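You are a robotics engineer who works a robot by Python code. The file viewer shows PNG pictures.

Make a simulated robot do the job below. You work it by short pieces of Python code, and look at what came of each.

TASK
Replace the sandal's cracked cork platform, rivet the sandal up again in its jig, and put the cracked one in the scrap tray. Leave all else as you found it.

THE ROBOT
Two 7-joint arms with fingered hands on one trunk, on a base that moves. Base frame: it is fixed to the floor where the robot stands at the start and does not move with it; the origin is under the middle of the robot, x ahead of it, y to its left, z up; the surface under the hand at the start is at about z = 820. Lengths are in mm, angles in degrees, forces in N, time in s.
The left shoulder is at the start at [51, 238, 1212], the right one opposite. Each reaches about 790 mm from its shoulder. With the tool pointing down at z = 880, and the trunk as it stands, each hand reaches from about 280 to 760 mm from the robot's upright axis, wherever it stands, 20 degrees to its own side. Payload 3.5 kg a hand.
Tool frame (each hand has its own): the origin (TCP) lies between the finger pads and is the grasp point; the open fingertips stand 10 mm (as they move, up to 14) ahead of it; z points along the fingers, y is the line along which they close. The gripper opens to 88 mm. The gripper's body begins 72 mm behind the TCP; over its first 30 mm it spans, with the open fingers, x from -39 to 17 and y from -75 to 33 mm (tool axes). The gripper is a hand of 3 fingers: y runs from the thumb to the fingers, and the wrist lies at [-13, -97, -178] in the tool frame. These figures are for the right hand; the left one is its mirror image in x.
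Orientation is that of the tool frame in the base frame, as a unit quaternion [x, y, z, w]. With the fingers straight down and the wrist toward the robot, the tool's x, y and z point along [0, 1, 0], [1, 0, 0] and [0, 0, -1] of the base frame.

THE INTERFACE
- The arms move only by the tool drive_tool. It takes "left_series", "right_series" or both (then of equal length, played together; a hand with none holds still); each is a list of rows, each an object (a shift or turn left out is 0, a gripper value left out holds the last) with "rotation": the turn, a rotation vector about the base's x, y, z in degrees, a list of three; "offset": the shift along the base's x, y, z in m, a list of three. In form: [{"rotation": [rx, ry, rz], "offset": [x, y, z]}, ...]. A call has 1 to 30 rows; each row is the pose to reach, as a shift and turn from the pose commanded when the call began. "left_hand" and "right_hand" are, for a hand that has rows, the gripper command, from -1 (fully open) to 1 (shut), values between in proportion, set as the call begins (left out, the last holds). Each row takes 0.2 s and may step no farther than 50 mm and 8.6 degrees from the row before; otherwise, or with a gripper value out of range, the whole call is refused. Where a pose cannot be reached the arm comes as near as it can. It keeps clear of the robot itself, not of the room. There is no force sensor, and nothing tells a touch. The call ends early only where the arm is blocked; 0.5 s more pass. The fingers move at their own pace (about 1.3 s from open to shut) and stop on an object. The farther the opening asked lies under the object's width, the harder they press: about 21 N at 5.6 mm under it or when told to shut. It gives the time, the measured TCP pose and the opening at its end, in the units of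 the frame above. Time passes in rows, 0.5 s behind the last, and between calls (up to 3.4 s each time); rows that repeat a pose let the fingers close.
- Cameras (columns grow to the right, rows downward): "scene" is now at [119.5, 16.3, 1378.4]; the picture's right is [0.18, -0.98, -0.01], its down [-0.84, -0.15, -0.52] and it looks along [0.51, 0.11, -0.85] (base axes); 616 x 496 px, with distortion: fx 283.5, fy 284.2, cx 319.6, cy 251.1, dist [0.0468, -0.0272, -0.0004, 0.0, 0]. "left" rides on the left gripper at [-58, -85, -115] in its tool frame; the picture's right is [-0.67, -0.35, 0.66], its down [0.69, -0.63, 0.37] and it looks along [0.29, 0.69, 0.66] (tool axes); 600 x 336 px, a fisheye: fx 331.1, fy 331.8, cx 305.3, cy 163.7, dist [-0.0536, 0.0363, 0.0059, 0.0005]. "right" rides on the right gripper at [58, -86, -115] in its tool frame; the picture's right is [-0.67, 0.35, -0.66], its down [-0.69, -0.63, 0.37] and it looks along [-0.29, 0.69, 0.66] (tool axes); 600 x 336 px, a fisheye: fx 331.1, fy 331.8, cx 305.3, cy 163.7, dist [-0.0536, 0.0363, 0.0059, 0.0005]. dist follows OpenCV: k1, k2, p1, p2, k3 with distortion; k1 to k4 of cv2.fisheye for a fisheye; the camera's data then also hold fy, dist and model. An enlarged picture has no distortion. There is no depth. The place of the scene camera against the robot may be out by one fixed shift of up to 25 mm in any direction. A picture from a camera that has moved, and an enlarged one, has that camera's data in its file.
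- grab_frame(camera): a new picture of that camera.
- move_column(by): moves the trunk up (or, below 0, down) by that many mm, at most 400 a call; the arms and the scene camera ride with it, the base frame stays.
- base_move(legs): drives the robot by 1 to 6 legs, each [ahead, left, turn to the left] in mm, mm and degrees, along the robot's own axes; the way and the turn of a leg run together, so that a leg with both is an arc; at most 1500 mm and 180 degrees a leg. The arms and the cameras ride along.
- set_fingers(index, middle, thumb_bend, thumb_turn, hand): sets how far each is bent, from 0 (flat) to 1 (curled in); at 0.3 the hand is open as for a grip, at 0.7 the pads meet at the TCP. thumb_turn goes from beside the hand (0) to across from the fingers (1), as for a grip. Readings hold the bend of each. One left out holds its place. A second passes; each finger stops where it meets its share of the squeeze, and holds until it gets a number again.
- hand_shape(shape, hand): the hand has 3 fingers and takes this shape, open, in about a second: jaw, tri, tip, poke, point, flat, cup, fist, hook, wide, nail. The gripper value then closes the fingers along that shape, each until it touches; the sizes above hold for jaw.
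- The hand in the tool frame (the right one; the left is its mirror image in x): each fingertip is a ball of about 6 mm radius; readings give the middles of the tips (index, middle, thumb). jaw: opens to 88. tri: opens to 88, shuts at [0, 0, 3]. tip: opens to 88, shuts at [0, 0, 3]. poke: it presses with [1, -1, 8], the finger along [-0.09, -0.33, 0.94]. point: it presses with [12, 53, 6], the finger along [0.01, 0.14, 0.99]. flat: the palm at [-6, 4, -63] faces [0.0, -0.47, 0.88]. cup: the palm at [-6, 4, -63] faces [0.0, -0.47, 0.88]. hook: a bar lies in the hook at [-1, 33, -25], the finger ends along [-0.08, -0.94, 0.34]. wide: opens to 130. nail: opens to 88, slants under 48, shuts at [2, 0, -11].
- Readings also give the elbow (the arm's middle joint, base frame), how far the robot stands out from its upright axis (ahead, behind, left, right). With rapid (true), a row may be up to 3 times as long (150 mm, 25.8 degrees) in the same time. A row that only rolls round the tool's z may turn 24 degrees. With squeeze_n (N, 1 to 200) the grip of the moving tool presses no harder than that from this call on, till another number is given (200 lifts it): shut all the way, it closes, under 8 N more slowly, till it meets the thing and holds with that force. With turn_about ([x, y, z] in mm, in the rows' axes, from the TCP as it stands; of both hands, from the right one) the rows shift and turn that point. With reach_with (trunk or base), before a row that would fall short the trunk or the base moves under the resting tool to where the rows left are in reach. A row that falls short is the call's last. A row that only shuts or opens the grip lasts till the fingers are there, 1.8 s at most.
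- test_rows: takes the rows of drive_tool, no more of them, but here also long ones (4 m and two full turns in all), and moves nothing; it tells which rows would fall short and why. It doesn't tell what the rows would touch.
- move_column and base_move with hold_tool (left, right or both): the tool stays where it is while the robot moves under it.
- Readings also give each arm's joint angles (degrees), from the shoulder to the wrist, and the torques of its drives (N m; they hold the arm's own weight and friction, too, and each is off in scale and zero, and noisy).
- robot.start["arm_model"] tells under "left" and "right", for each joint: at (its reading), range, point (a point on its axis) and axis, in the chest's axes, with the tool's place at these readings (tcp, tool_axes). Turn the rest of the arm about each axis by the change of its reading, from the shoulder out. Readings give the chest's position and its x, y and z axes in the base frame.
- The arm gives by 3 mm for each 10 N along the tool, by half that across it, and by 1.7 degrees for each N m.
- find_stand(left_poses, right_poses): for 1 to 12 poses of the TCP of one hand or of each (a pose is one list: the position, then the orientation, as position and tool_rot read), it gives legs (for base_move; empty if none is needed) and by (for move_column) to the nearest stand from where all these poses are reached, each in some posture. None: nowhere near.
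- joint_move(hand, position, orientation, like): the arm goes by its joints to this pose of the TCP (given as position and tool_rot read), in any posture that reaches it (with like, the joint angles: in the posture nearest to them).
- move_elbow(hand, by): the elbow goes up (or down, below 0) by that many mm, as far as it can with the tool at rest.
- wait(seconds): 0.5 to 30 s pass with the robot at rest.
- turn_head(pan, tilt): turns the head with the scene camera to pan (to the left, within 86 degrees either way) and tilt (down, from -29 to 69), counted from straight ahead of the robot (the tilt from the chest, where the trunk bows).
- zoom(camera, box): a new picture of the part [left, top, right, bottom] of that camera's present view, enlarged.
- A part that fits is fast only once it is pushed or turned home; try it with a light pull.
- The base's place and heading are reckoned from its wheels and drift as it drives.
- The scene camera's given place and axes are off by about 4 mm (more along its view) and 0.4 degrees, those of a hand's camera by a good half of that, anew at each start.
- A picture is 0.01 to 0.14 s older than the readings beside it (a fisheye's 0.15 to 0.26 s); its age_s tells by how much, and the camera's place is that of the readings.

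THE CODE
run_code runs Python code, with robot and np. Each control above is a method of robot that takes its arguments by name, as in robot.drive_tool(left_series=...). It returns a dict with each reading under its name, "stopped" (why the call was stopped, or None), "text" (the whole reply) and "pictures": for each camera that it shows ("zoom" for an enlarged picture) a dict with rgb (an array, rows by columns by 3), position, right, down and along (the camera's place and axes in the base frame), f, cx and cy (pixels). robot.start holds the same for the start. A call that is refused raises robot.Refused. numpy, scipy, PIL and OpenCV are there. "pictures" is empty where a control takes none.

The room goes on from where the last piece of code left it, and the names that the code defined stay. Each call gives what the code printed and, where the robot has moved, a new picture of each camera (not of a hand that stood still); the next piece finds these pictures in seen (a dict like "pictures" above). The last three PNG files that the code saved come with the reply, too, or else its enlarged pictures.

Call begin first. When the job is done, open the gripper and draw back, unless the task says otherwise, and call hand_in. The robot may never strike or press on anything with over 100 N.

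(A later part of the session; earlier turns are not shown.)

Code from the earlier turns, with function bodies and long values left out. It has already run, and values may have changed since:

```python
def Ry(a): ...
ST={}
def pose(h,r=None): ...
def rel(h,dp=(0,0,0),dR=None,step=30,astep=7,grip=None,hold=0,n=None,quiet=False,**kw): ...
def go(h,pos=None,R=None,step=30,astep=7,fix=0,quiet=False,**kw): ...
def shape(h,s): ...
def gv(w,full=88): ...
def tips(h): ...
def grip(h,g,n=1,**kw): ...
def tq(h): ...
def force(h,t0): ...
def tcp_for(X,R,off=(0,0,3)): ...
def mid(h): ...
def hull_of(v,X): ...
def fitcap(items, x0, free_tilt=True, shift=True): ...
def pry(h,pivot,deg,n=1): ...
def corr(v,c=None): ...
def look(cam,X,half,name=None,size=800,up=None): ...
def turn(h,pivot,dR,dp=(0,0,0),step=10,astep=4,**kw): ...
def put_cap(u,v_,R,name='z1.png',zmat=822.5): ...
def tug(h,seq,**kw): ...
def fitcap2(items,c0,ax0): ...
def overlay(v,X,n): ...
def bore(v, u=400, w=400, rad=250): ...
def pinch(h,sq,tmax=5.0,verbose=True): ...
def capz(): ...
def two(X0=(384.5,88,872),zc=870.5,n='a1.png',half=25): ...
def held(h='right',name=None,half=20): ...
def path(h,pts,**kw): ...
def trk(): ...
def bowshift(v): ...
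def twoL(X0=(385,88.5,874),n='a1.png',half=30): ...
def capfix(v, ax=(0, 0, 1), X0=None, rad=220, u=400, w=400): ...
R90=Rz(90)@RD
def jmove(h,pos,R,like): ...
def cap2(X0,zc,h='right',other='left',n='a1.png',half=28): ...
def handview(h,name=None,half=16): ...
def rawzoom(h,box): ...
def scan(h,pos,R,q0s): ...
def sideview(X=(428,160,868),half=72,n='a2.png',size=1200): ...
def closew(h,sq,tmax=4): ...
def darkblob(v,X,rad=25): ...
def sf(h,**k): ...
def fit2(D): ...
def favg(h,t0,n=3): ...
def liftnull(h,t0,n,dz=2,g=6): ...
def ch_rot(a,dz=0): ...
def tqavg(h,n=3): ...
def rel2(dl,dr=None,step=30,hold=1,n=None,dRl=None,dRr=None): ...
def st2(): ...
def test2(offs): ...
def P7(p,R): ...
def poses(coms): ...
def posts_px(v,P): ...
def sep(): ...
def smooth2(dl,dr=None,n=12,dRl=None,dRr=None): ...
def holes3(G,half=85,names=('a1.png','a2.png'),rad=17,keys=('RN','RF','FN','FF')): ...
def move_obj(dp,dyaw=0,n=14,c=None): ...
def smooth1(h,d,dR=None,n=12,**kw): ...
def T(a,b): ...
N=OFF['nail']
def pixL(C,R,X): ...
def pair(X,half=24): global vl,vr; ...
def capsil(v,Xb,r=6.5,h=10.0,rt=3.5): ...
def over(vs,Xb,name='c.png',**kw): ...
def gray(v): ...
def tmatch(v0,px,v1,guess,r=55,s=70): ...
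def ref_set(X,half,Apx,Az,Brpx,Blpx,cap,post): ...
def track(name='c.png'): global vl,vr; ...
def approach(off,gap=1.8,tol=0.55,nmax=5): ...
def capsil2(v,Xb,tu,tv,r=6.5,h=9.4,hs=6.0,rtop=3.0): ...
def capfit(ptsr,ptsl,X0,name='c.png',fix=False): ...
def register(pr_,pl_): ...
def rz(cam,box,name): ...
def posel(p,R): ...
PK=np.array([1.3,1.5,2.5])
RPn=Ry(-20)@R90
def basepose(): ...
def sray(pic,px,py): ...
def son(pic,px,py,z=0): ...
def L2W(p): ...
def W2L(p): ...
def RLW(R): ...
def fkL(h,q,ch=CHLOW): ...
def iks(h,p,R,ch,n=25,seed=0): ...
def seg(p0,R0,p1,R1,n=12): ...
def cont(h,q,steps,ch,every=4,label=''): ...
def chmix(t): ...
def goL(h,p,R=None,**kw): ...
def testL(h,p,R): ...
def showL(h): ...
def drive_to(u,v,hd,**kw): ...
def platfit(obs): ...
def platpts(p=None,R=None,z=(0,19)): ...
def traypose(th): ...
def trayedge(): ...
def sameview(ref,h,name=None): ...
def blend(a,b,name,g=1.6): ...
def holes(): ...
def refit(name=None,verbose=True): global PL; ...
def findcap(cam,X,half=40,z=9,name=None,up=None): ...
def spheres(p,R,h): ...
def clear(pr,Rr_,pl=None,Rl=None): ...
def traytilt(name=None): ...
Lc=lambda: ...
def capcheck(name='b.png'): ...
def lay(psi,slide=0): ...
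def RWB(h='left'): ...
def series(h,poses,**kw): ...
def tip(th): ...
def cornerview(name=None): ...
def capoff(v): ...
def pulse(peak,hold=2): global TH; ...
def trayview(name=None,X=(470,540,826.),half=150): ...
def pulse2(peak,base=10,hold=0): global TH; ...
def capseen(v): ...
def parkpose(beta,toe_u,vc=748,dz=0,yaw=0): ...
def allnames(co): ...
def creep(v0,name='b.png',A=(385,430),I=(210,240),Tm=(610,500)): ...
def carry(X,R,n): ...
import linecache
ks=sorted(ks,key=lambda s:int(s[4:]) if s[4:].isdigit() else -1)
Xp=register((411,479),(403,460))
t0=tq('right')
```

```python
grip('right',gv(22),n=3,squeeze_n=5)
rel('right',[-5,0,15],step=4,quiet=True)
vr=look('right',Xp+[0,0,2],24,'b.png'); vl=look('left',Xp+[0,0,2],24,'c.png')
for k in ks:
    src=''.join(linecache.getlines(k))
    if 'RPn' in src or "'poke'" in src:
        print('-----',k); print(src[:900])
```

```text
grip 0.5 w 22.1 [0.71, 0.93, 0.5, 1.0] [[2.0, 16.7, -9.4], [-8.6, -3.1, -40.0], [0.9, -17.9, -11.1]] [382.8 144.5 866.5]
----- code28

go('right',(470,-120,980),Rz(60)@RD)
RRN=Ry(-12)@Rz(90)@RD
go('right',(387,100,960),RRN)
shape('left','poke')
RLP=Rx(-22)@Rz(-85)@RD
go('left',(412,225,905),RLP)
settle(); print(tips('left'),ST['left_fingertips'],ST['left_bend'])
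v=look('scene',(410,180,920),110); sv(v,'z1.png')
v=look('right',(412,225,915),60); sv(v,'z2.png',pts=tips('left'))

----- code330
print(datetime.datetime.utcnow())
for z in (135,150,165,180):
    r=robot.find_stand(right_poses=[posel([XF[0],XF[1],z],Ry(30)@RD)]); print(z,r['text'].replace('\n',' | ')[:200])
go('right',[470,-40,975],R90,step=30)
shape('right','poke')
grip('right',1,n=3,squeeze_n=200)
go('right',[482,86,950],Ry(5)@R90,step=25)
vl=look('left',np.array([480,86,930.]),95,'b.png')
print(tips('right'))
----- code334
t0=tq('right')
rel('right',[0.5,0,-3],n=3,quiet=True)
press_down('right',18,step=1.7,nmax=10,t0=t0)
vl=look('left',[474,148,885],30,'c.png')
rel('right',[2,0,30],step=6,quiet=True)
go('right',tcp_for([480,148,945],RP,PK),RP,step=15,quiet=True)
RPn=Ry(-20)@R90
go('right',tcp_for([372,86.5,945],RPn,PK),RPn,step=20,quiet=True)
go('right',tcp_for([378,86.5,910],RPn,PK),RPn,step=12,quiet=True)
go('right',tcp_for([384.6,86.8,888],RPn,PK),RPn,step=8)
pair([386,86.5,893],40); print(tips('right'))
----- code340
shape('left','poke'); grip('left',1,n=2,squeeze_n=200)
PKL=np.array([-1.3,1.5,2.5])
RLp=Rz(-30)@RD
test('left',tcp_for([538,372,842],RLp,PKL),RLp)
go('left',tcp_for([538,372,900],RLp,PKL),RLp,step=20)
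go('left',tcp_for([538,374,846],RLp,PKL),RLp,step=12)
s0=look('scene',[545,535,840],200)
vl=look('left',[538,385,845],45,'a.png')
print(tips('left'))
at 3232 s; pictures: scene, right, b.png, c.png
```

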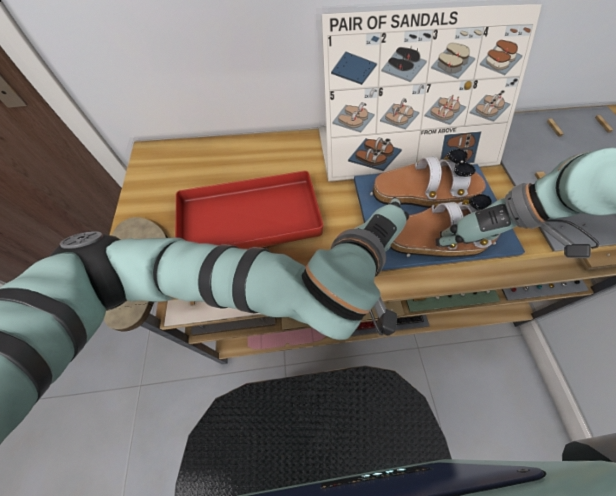

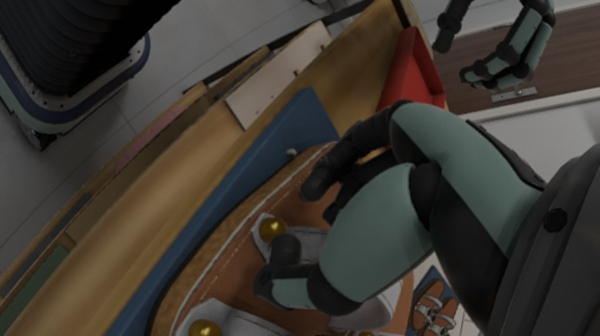

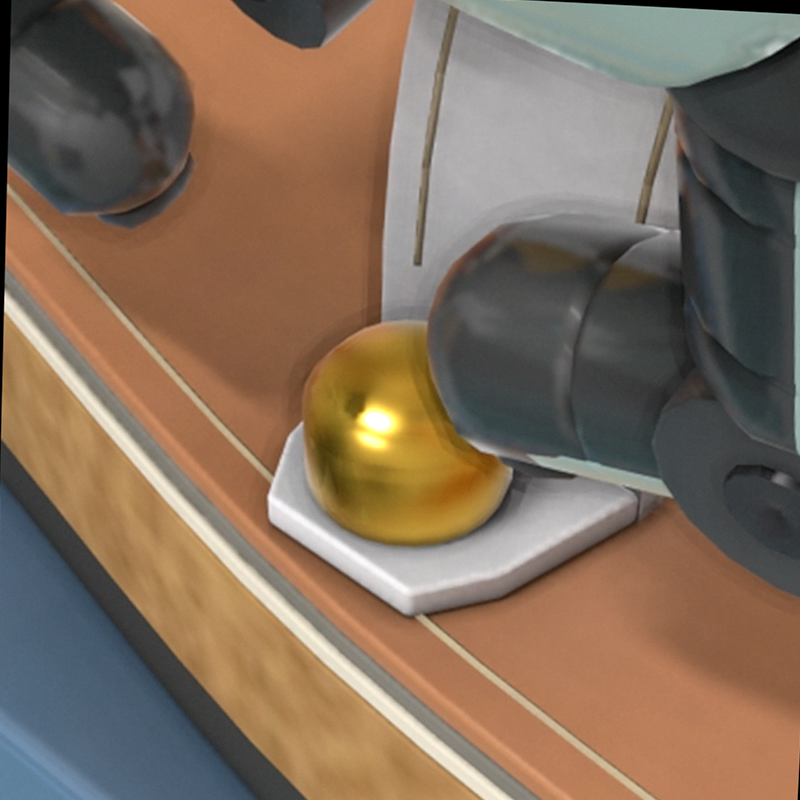

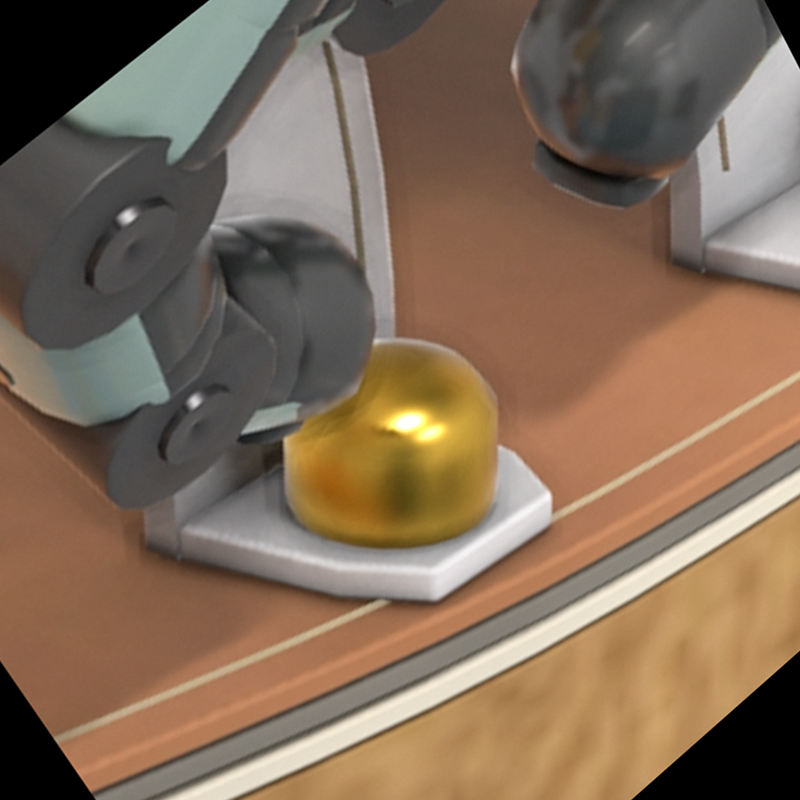

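```python
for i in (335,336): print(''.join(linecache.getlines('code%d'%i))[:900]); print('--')
smooth1('right',[-10,0,50],n=8)
shape('right','poke'); grip('right',1,n=3,squeeze_n=200)
print(PK)
CT=Xp+[0,0,3.8]
go('right',tcp_for(CT+[-8,2,35],RPn,PK),RPn,step=12,quiet=True)
go('right',tcp_for(CT+[-2.5,2,13],RPn,PK),RPn,step=8)
pair(CT+[0,0,6],32); print(tips('right'))
```

```text
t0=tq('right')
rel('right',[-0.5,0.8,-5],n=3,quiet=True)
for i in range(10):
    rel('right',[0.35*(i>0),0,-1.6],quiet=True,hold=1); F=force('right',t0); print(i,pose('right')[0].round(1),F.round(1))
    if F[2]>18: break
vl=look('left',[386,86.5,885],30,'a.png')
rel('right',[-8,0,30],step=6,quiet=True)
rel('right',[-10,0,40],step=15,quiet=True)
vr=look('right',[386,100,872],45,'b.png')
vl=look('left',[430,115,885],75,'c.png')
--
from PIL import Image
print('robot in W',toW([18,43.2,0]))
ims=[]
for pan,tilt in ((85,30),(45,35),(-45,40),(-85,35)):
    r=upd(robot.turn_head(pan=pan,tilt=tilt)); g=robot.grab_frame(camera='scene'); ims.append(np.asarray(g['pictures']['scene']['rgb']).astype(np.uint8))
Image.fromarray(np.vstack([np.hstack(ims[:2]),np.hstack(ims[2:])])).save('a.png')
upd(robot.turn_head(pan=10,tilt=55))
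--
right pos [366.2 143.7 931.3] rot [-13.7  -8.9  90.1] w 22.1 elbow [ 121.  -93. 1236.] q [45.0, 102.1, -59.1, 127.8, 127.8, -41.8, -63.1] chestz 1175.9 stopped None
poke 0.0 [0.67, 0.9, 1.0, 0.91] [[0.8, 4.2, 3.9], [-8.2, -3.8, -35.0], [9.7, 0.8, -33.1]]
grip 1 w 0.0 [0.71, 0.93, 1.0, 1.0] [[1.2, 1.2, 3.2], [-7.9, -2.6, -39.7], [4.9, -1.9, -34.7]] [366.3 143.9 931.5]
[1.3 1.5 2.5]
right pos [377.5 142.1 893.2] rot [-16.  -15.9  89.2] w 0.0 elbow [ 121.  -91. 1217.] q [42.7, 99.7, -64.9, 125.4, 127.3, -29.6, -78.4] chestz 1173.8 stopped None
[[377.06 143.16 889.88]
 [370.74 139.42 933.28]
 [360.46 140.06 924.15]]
at 3240 s; pictures: scene, right, a.png, b.png
```

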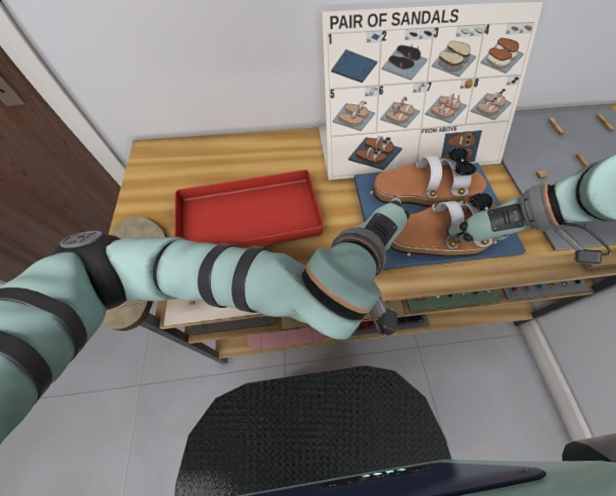

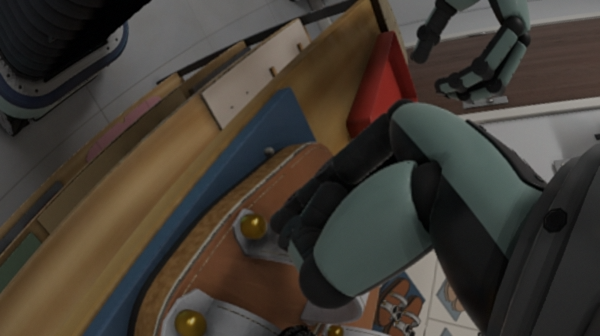

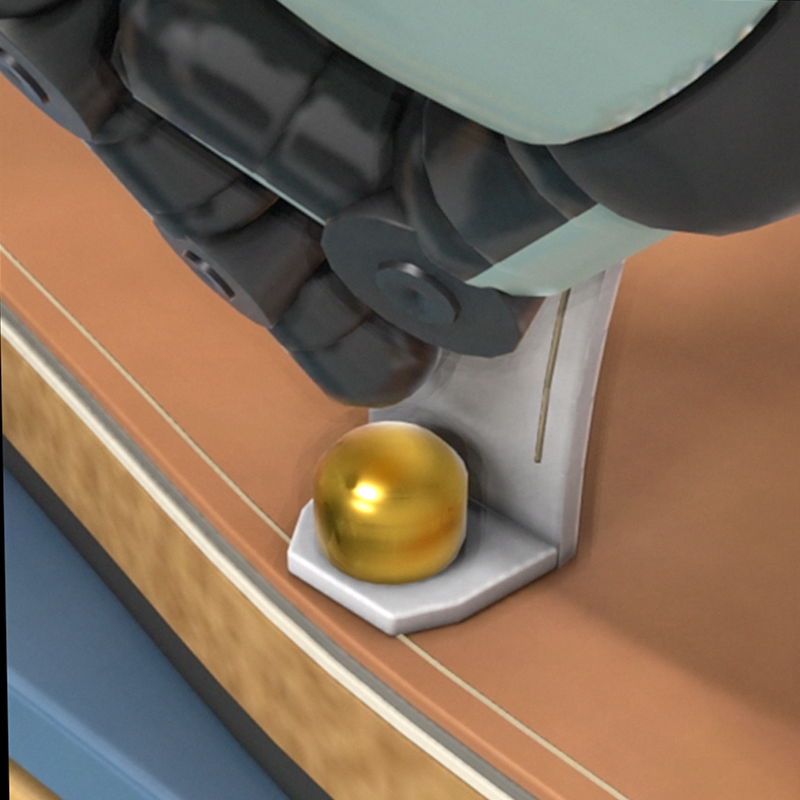

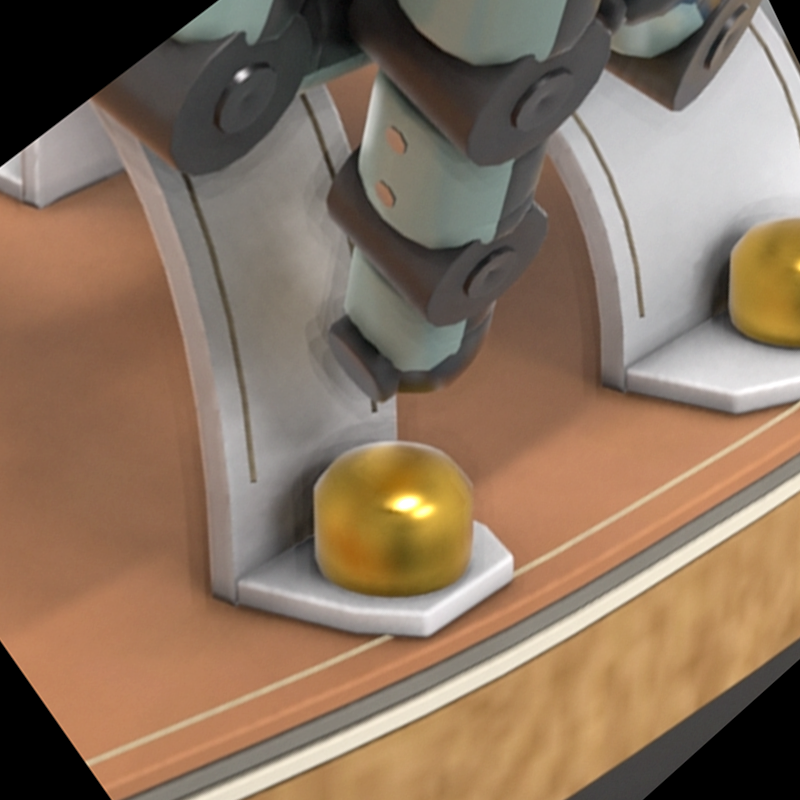

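```python
c_,e1=T((391,502),(394,520)); f_,e2=T((369,336),(420,322)); print(c_,e1,f_,e2,f_-c_)
```

```text
[380.19 141.6  872.04] [0.3 0.3] [377.64 141.6  890.53] [0.16 0.16] [-2.55  0.   18.49]
at 3240 s; pictures: none, as the robot has not moved
```

```python
t0=tq('right')
rel('right',[2.0,0,-5],n=3,quiet=True)
for i in range(10):
    rel('right',[0.35*(i>0),0,-1.6],quiet=True,hold=1); F=force('right',t0); print(i,pose('right')[0].round(1),F.round(1))
    if i==1: vl=look('left',CT+[0,0,6],32,'b.png')
    if F[2]>19: break
vl=look('left',CT+[0,0,6],32,'a.png')
rel('right',[-6,0,25],step=6,quiet=True)
vl=look('left',CT+[0,0,6],32,'c.png')
```

```text
0 [379.5 142.9 887. ] [-0.6 -0.6  1. ]
1 [379.5 143.4 886.6] [-0.2 -0.8  3.9]
2 [379.7 143.2 886.2] [-0.9 -0.4  6.7]
3 [379.8 143.6 886.1] [-0.4 -0.6  9.9]
4 [379.8 143.7 885.7] [-1.9 -1.9 15.8]
5 [380.1 145.  885.7] [-2.4 -1.2 18.5]
6 [380.4 144.9 882.8] [-2.5  0.1 14.4]
7 [380.6 145.1 882.4] [-3.2  0.8 19.2]
at 3250 s; pictures: scene, right, b.png, a.png, c.png
```

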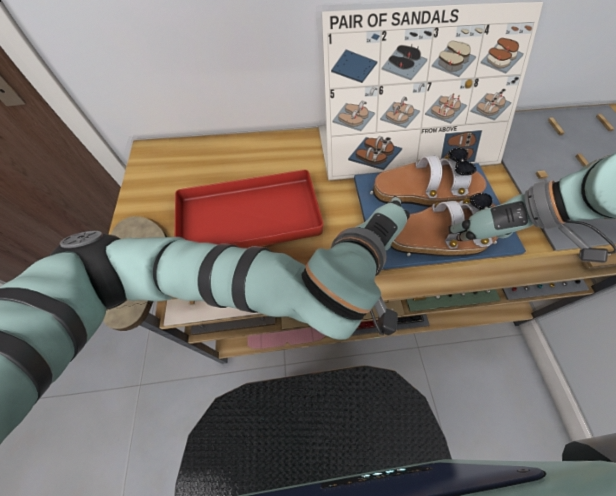

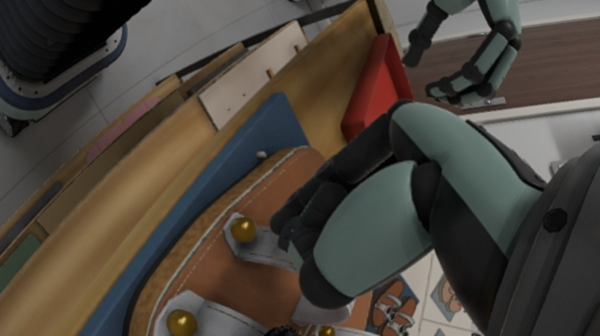

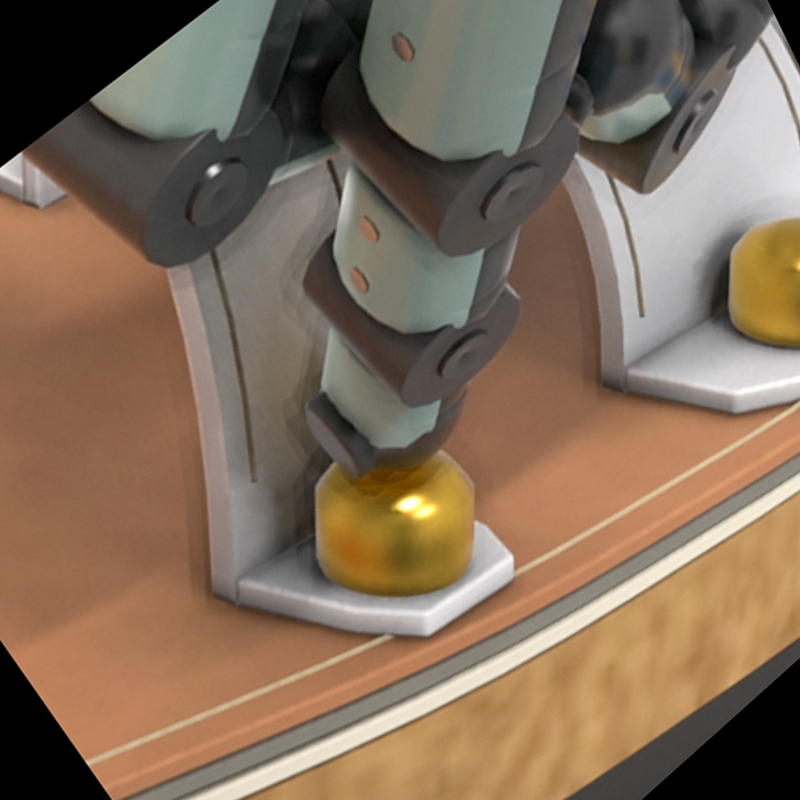

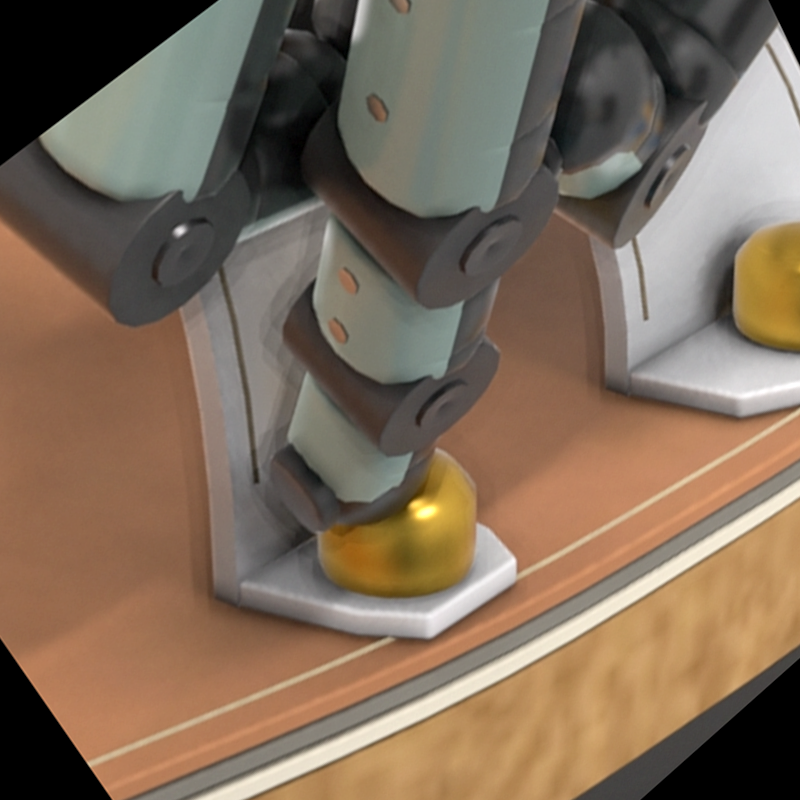

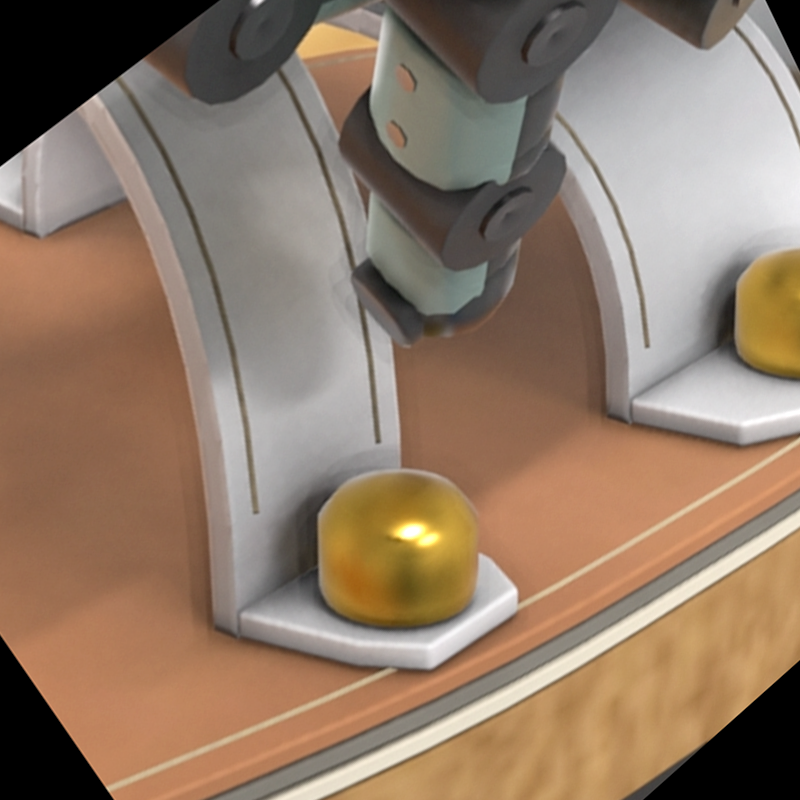

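```python
RT=Ry(-15)@R90
rel('right',[-6,0,22],step=10,quiet=True)
shape('right','nail'); grip('right',gv(23),n=2,squeeze_n=5)
CC=np.array([380.2,141.6,872.0])
go('right',tcp_for(CC+[-8,2.5,28],RT,N),RT,step=10,quiet=True)
go('right',tcp_for(CC+[-3,2.5,11],RT,N),RT,step=6,quiet=True)
pair(CC+[0,0,5],26); print(mid('right'),tips('right'))
```

```text
nail 81.7 [0.32, 0.93, 0.33, 0.97] [[0.6, 47.7, 2.5], [-7.9, -2.6, -39.7], [1.1, -46.9, 2.3]]
grip 0.477 w 22.0 [0.71, 0.93, 0.5, 1.0] [[2.1, 17.1, -11.0], [-7.9, -2.7, -40.3], [1.2, -17.7, -11.7]] [369.8 141.8 921.8]
[374.34 146.01 881.24] [[374.6  163.11 881.26]
 [376.66 143.37 912.18]
 [375.16 128.31 882.23]]
at 3259 s; pictures: scene, right, a.png, b.png
```

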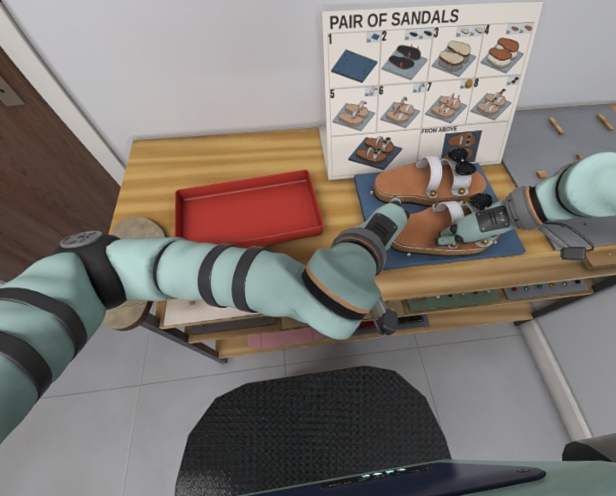

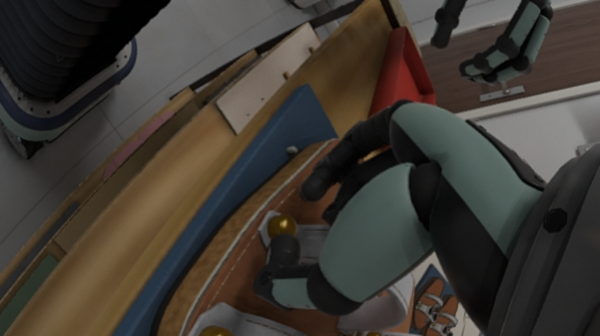

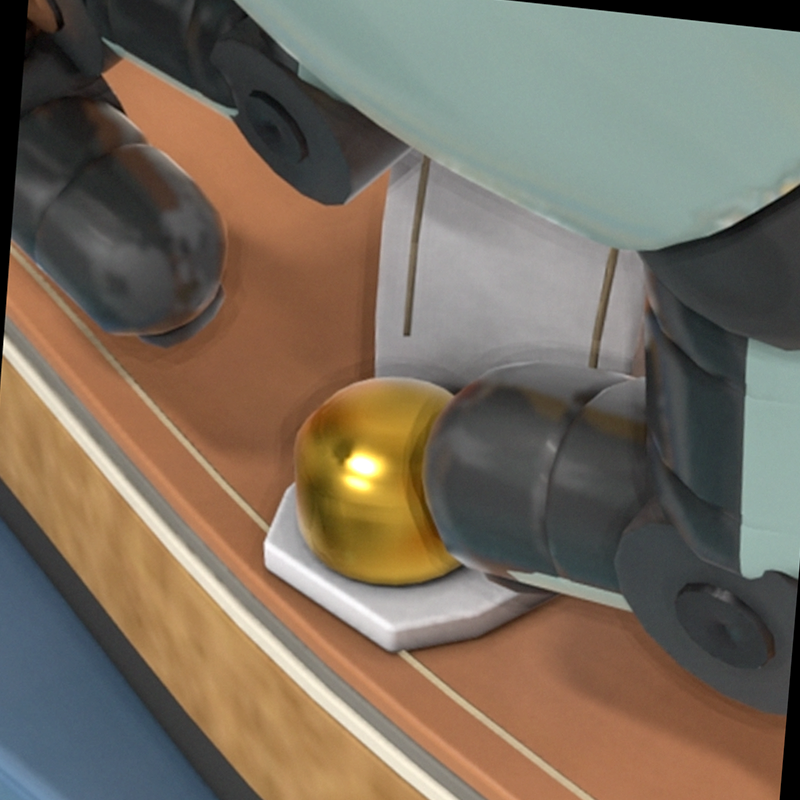

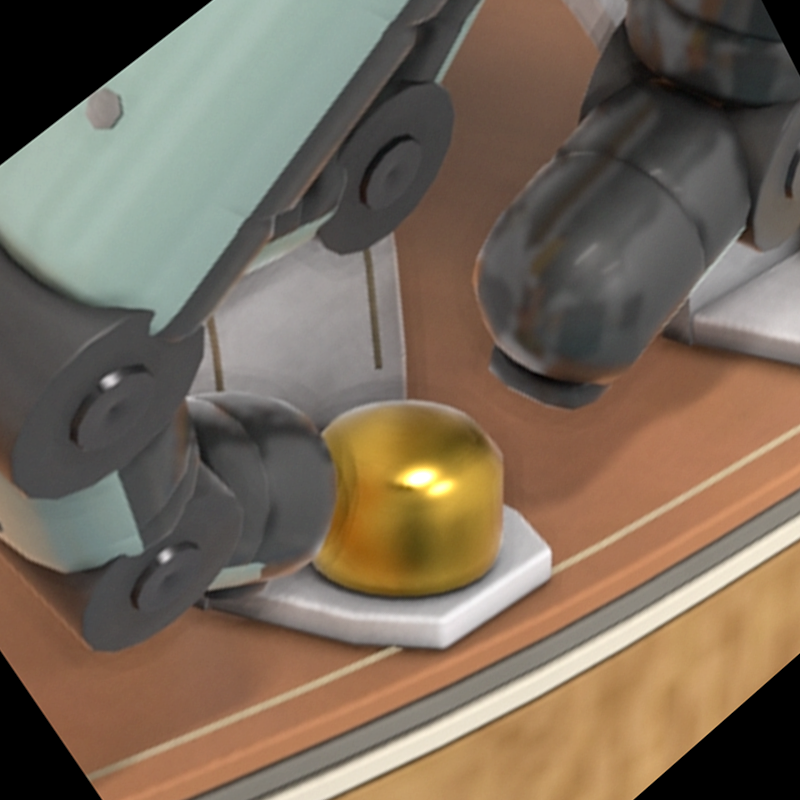

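```python
c_,e1=T((392,481),(407,499)); i_,e2=T((140,245),(245,485)); t_,e3=T((530,468),(568,288))
m_=(i_+t_)/2; print(c_,i_,t_,e1,e2,e3,m_-c_)
d=-(m_-c_)+[0,0,1.0]; print(d)
rel('right',d,n=5)
pair(CC+[0,0,3],24); print(mid('right'))
```

```text
[379.6  141.82 870.12] [376.25 162.4  880.94] [376.88 127.73 880.97] [0.15 0.15] [0.28 0.28] [0.21 0.21] [-3.04  3.25 10.84]
[ 3.04 -3.25 -9.84]
right pos [383.1 141.4 863.6] rot [-11.7 -11.7  89.4] w 22.2 elbow [ 142.  -89. 1191.] q [41.8, 93.1, -64.6, 119.0, 126.8, -35.7, -73.8] chestz 1174.0 stopped None
[378.42 141.24 873.43]
at 3261 s; pictures: scene, right, a.png, b.png
```

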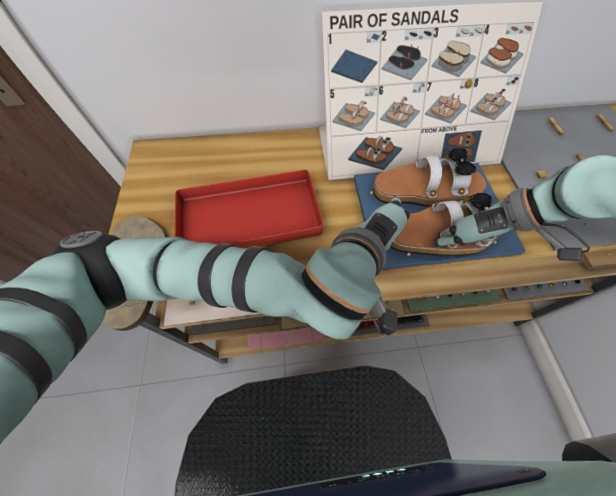

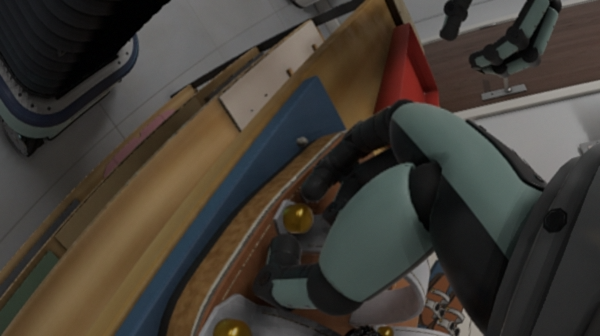

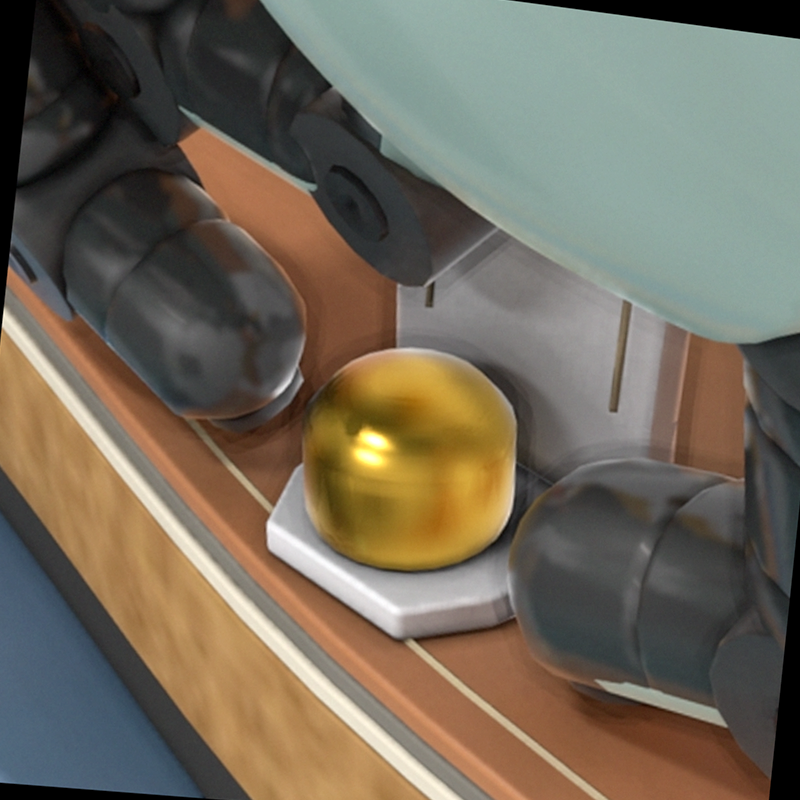

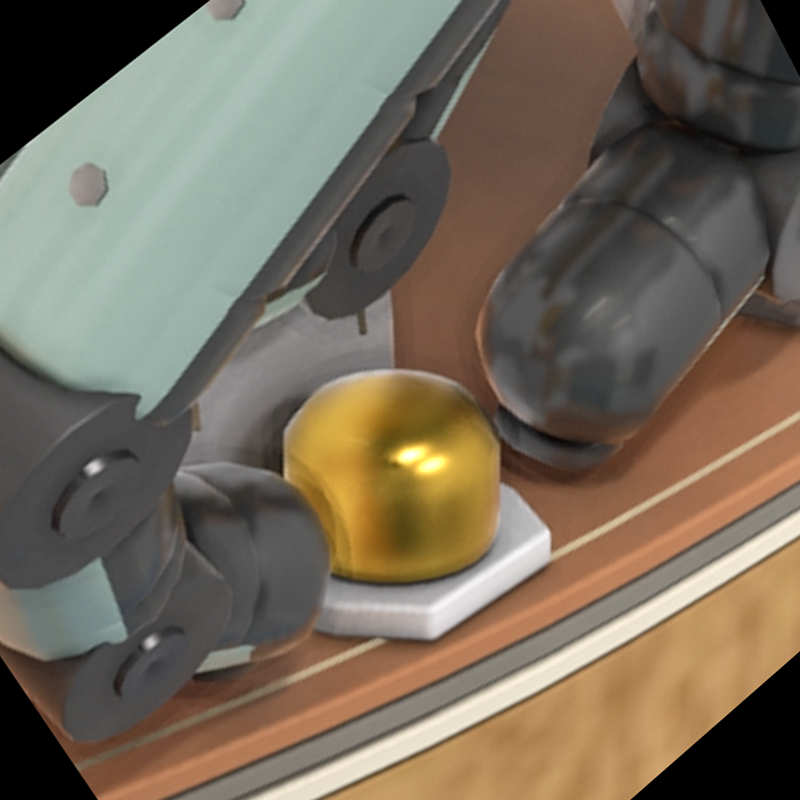

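```python
rel('right',[0,0,1.5],n=2,quiet=True)
pinch('right',3)
va=look('left',CC+[0,0,3],24,'a.png')
t0=tq('right')
for i in range(2):
    rel('right',[0,0,1.5],n=2,quiet=True,hold=1); print(force('right',t0).round(1),ST['right_gripper_width'],ST['right_fingertips'],pose('right')[0].round(1))
vb=look('left',CC+[0,0,3],24,'b.png')
```

```text
pinch [11.8, 10.6, 10.5] [[2.5, 11.6, -10.6], [-6.3, -3.2, -44.1], [1.2, -10.5, -12.1]]
[ 0.  0. -1.] 9.7 [[2.0, 10.8, -10.2], [-6.3, -3.2, -44.1], [1.2, -10.5, -12.1]] [384.  141.3 866.1]
[ 0.9  0.7 -1.5] 9.1 [[2.0, 10.4, -10.3], [-6.3, -3.2, -44.1], [1.2, -10.5, -12.1]] [383.5 142.1 867.5]
at 3266 s; pictures: scene, right, a.png, b.png
```

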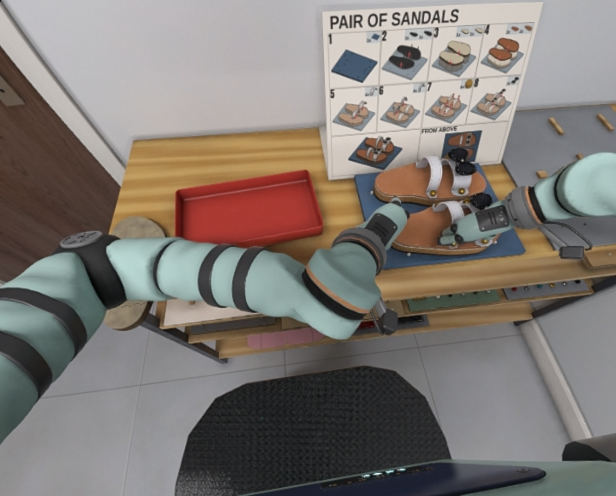

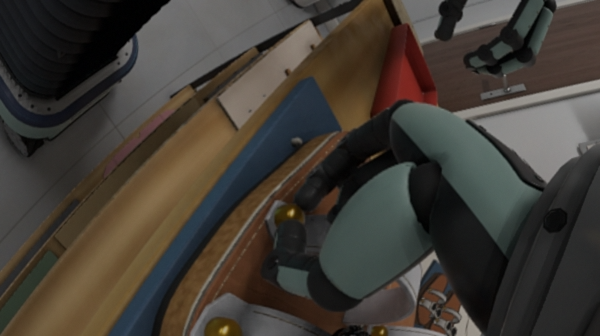

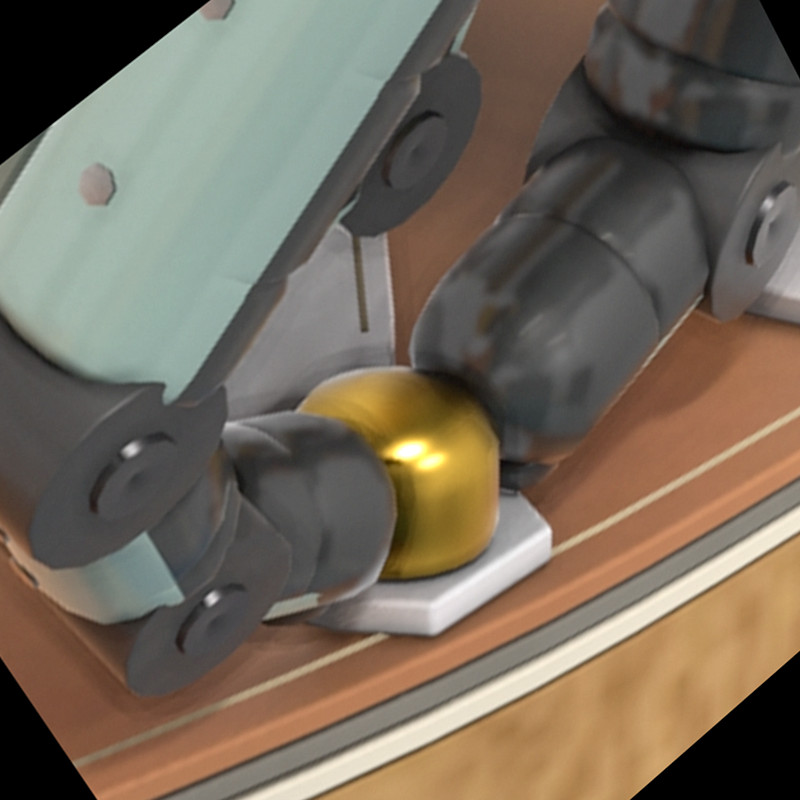

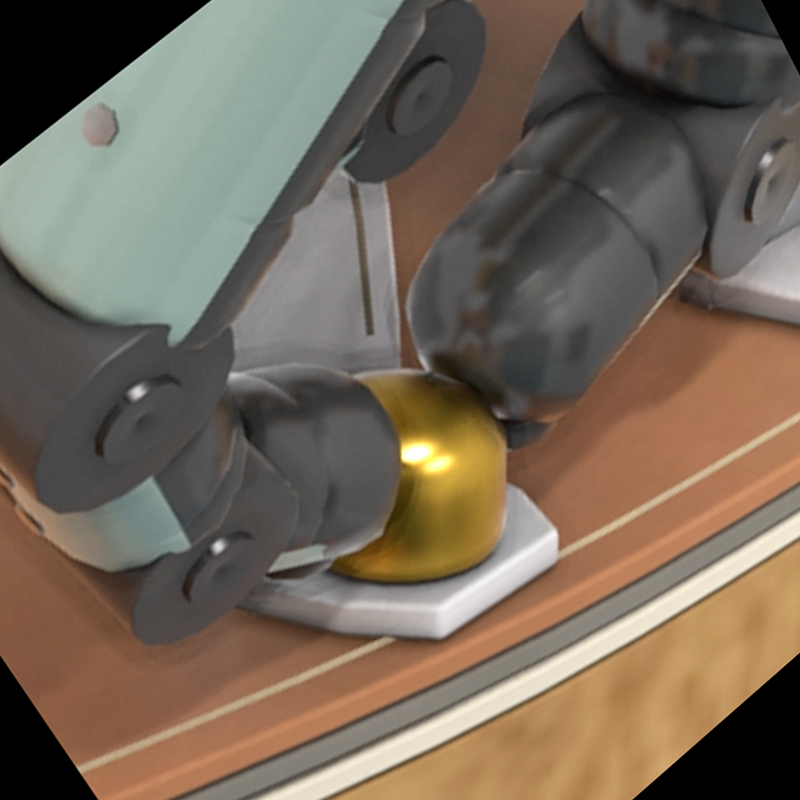

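```python
grip('right',gv(23),n=3,squeeze_n=5)
rel('right',[-5,0,15],step=5,quiet=True)
rel('right',[-12,0,25],step=10,quiet=True)
CF=CC+[-2,-61,0]
go('right',tcp_for(CF+[-16,0,42],RT,N),RT,step=15,quiet=True)
go('right',tcp_for(CF+[-5,0,13],RT,N),RT,step=6,quiet=True)
pair(CF+[0,0,5],30); print(mid('right'))
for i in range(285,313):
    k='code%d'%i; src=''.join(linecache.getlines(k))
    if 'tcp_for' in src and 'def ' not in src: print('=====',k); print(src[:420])
```

```text
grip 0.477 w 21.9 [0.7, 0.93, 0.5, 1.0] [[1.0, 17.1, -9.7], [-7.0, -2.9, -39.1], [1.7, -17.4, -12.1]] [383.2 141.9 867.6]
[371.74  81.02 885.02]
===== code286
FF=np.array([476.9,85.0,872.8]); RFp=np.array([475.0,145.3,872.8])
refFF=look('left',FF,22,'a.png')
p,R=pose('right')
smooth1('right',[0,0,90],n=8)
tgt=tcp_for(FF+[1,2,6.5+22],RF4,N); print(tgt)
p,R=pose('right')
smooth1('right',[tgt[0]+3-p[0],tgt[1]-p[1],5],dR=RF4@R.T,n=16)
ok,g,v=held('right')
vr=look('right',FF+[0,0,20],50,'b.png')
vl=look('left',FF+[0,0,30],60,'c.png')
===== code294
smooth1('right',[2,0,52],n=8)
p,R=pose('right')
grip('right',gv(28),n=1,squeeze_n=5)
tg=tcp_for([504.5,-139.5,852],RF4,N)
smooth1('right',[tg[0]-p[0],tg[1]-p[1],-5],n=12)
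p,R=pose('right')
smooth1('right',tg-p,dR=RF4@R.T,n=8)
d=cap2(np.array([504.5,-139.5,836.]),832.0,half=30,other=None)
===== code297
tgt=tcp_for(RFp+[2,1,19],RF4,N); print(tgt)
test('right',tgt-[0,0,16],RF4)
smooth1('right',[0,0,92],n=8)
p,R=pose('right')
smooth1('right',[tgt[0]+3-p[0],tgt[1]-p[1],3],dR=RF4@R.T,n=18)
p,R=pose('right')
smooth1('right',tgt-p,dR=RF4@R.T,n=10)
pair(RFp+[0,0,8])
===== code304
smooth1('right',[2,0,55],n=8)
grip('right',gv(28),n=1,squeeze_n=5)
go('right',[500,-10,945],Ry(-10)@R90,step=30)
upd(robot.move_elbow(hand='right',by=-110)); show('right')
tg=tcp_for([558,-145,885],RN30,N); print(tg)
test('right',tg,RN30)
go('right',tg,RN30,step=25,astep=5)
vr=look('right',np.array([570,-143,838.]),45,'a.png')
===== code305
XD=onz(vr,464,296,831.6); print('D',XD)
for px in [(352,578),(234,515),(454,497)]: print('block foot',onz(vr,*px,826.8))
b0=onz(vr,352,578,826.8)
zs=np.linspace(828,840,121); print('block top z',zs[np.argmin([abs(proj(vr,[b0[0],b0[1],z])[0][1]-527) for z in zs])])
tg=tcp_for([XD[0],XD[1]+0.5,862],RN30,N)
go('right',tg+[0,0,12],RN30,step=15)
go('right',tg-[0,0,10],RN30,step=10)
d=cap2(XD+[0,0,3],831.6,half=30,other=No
at 3275 s; pictures: scene, right, a.png, b.png
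```

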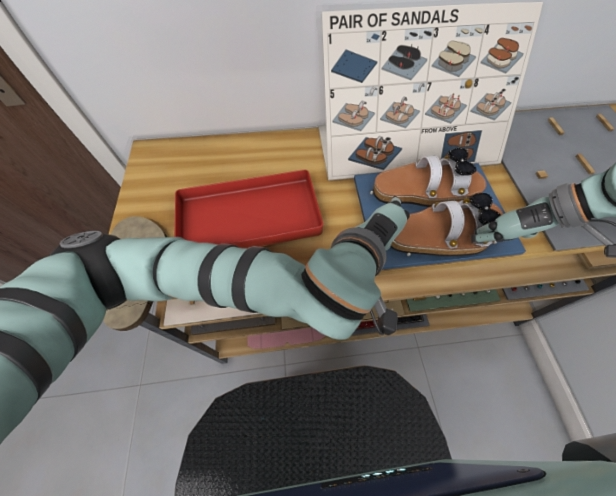

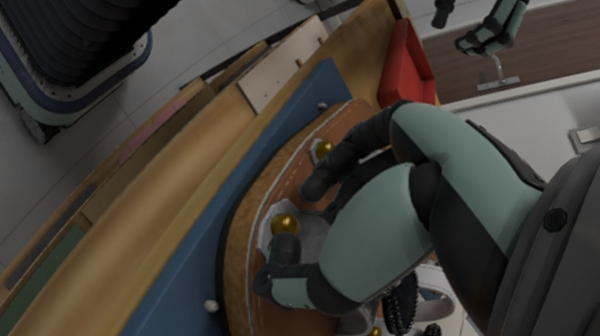

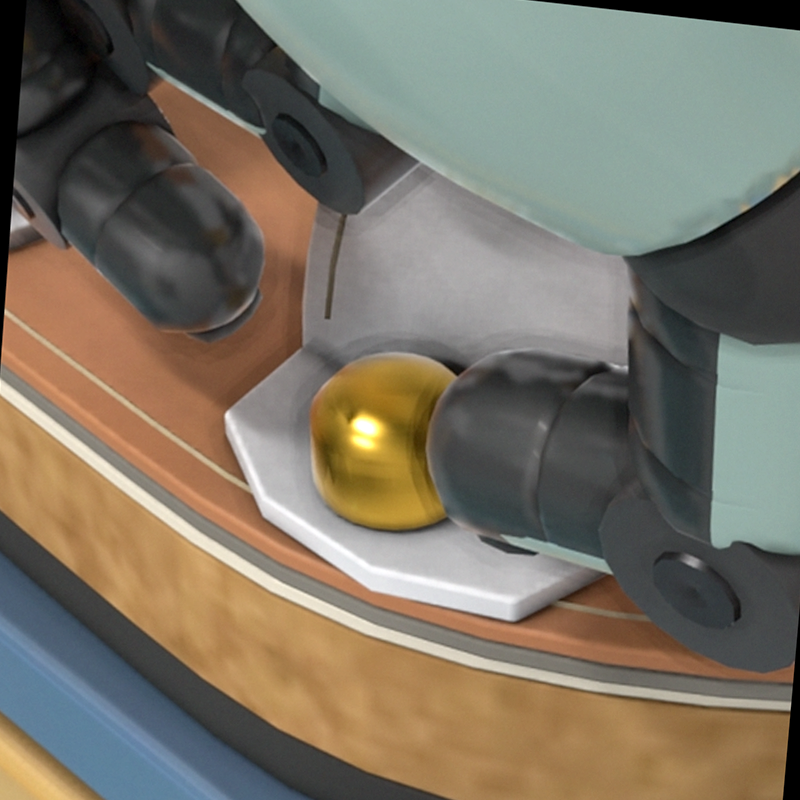

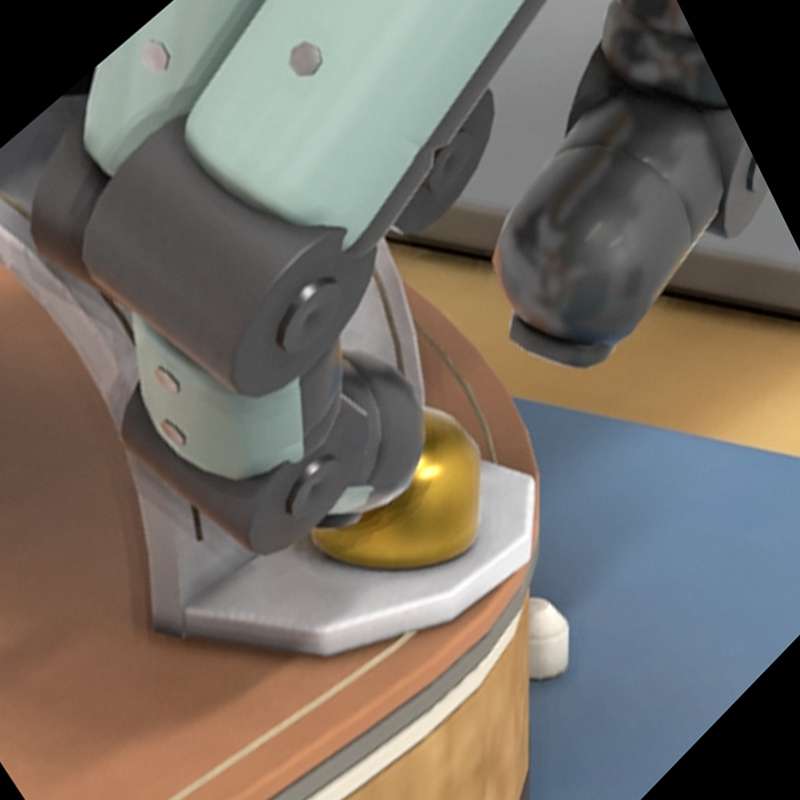

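```python
c_,e1=T((394,441),(396,487)); i_,e2=T((190,255),(345,428)); t_,e3=T((520,442),(572,265))
m_=(i_+t_)/2; print(c_,i_,t_,e1,e2,e3,m_-c_)
d=-(m_-c_)+[0,0,2.6]; print(d)
rel('right',d,n=5)
def pulltest(X,half=24,sq=3):
    pinch('right',sq)
    va=look('left',X+[0,0,3],half,'a.png'); look('right',X+[0,0,3],half,'c.png')
    t0=tq('right')
    for i in range(2):
        rel('right',[0,0,1.5],n=2,quiet=True,hold=1); print(force('right',t0).round(1),ST['right_gripper_width'],ST['right_fingertips'],pose('right')[0].round(1))
    vb=look('left',X+[0,0,3],half,'b.png')
pair(CF+[0,0,3],24)
```

```text
[378.43  81.94 871.04] [373.11  98.47 883.12] [372.66  64.68 884.31] [0.88 0.88] [0.99 0.99] [0.87 0.87] [-5.55 -0.36 12.67]
[  5.55   0.36 -10.07]
right pos [382.1  81.2 864.2] rot [-11.9 -11.6  88.9] w 22.0 elbow [ 123.  -94. 1203.] q [35.8, 97.9, -61.1, 112.0, 144.8, -40.9, -92.1] chestz 1174.0 stopped None
at 3277 s; pictures: scene, right, a.png, b.png
```

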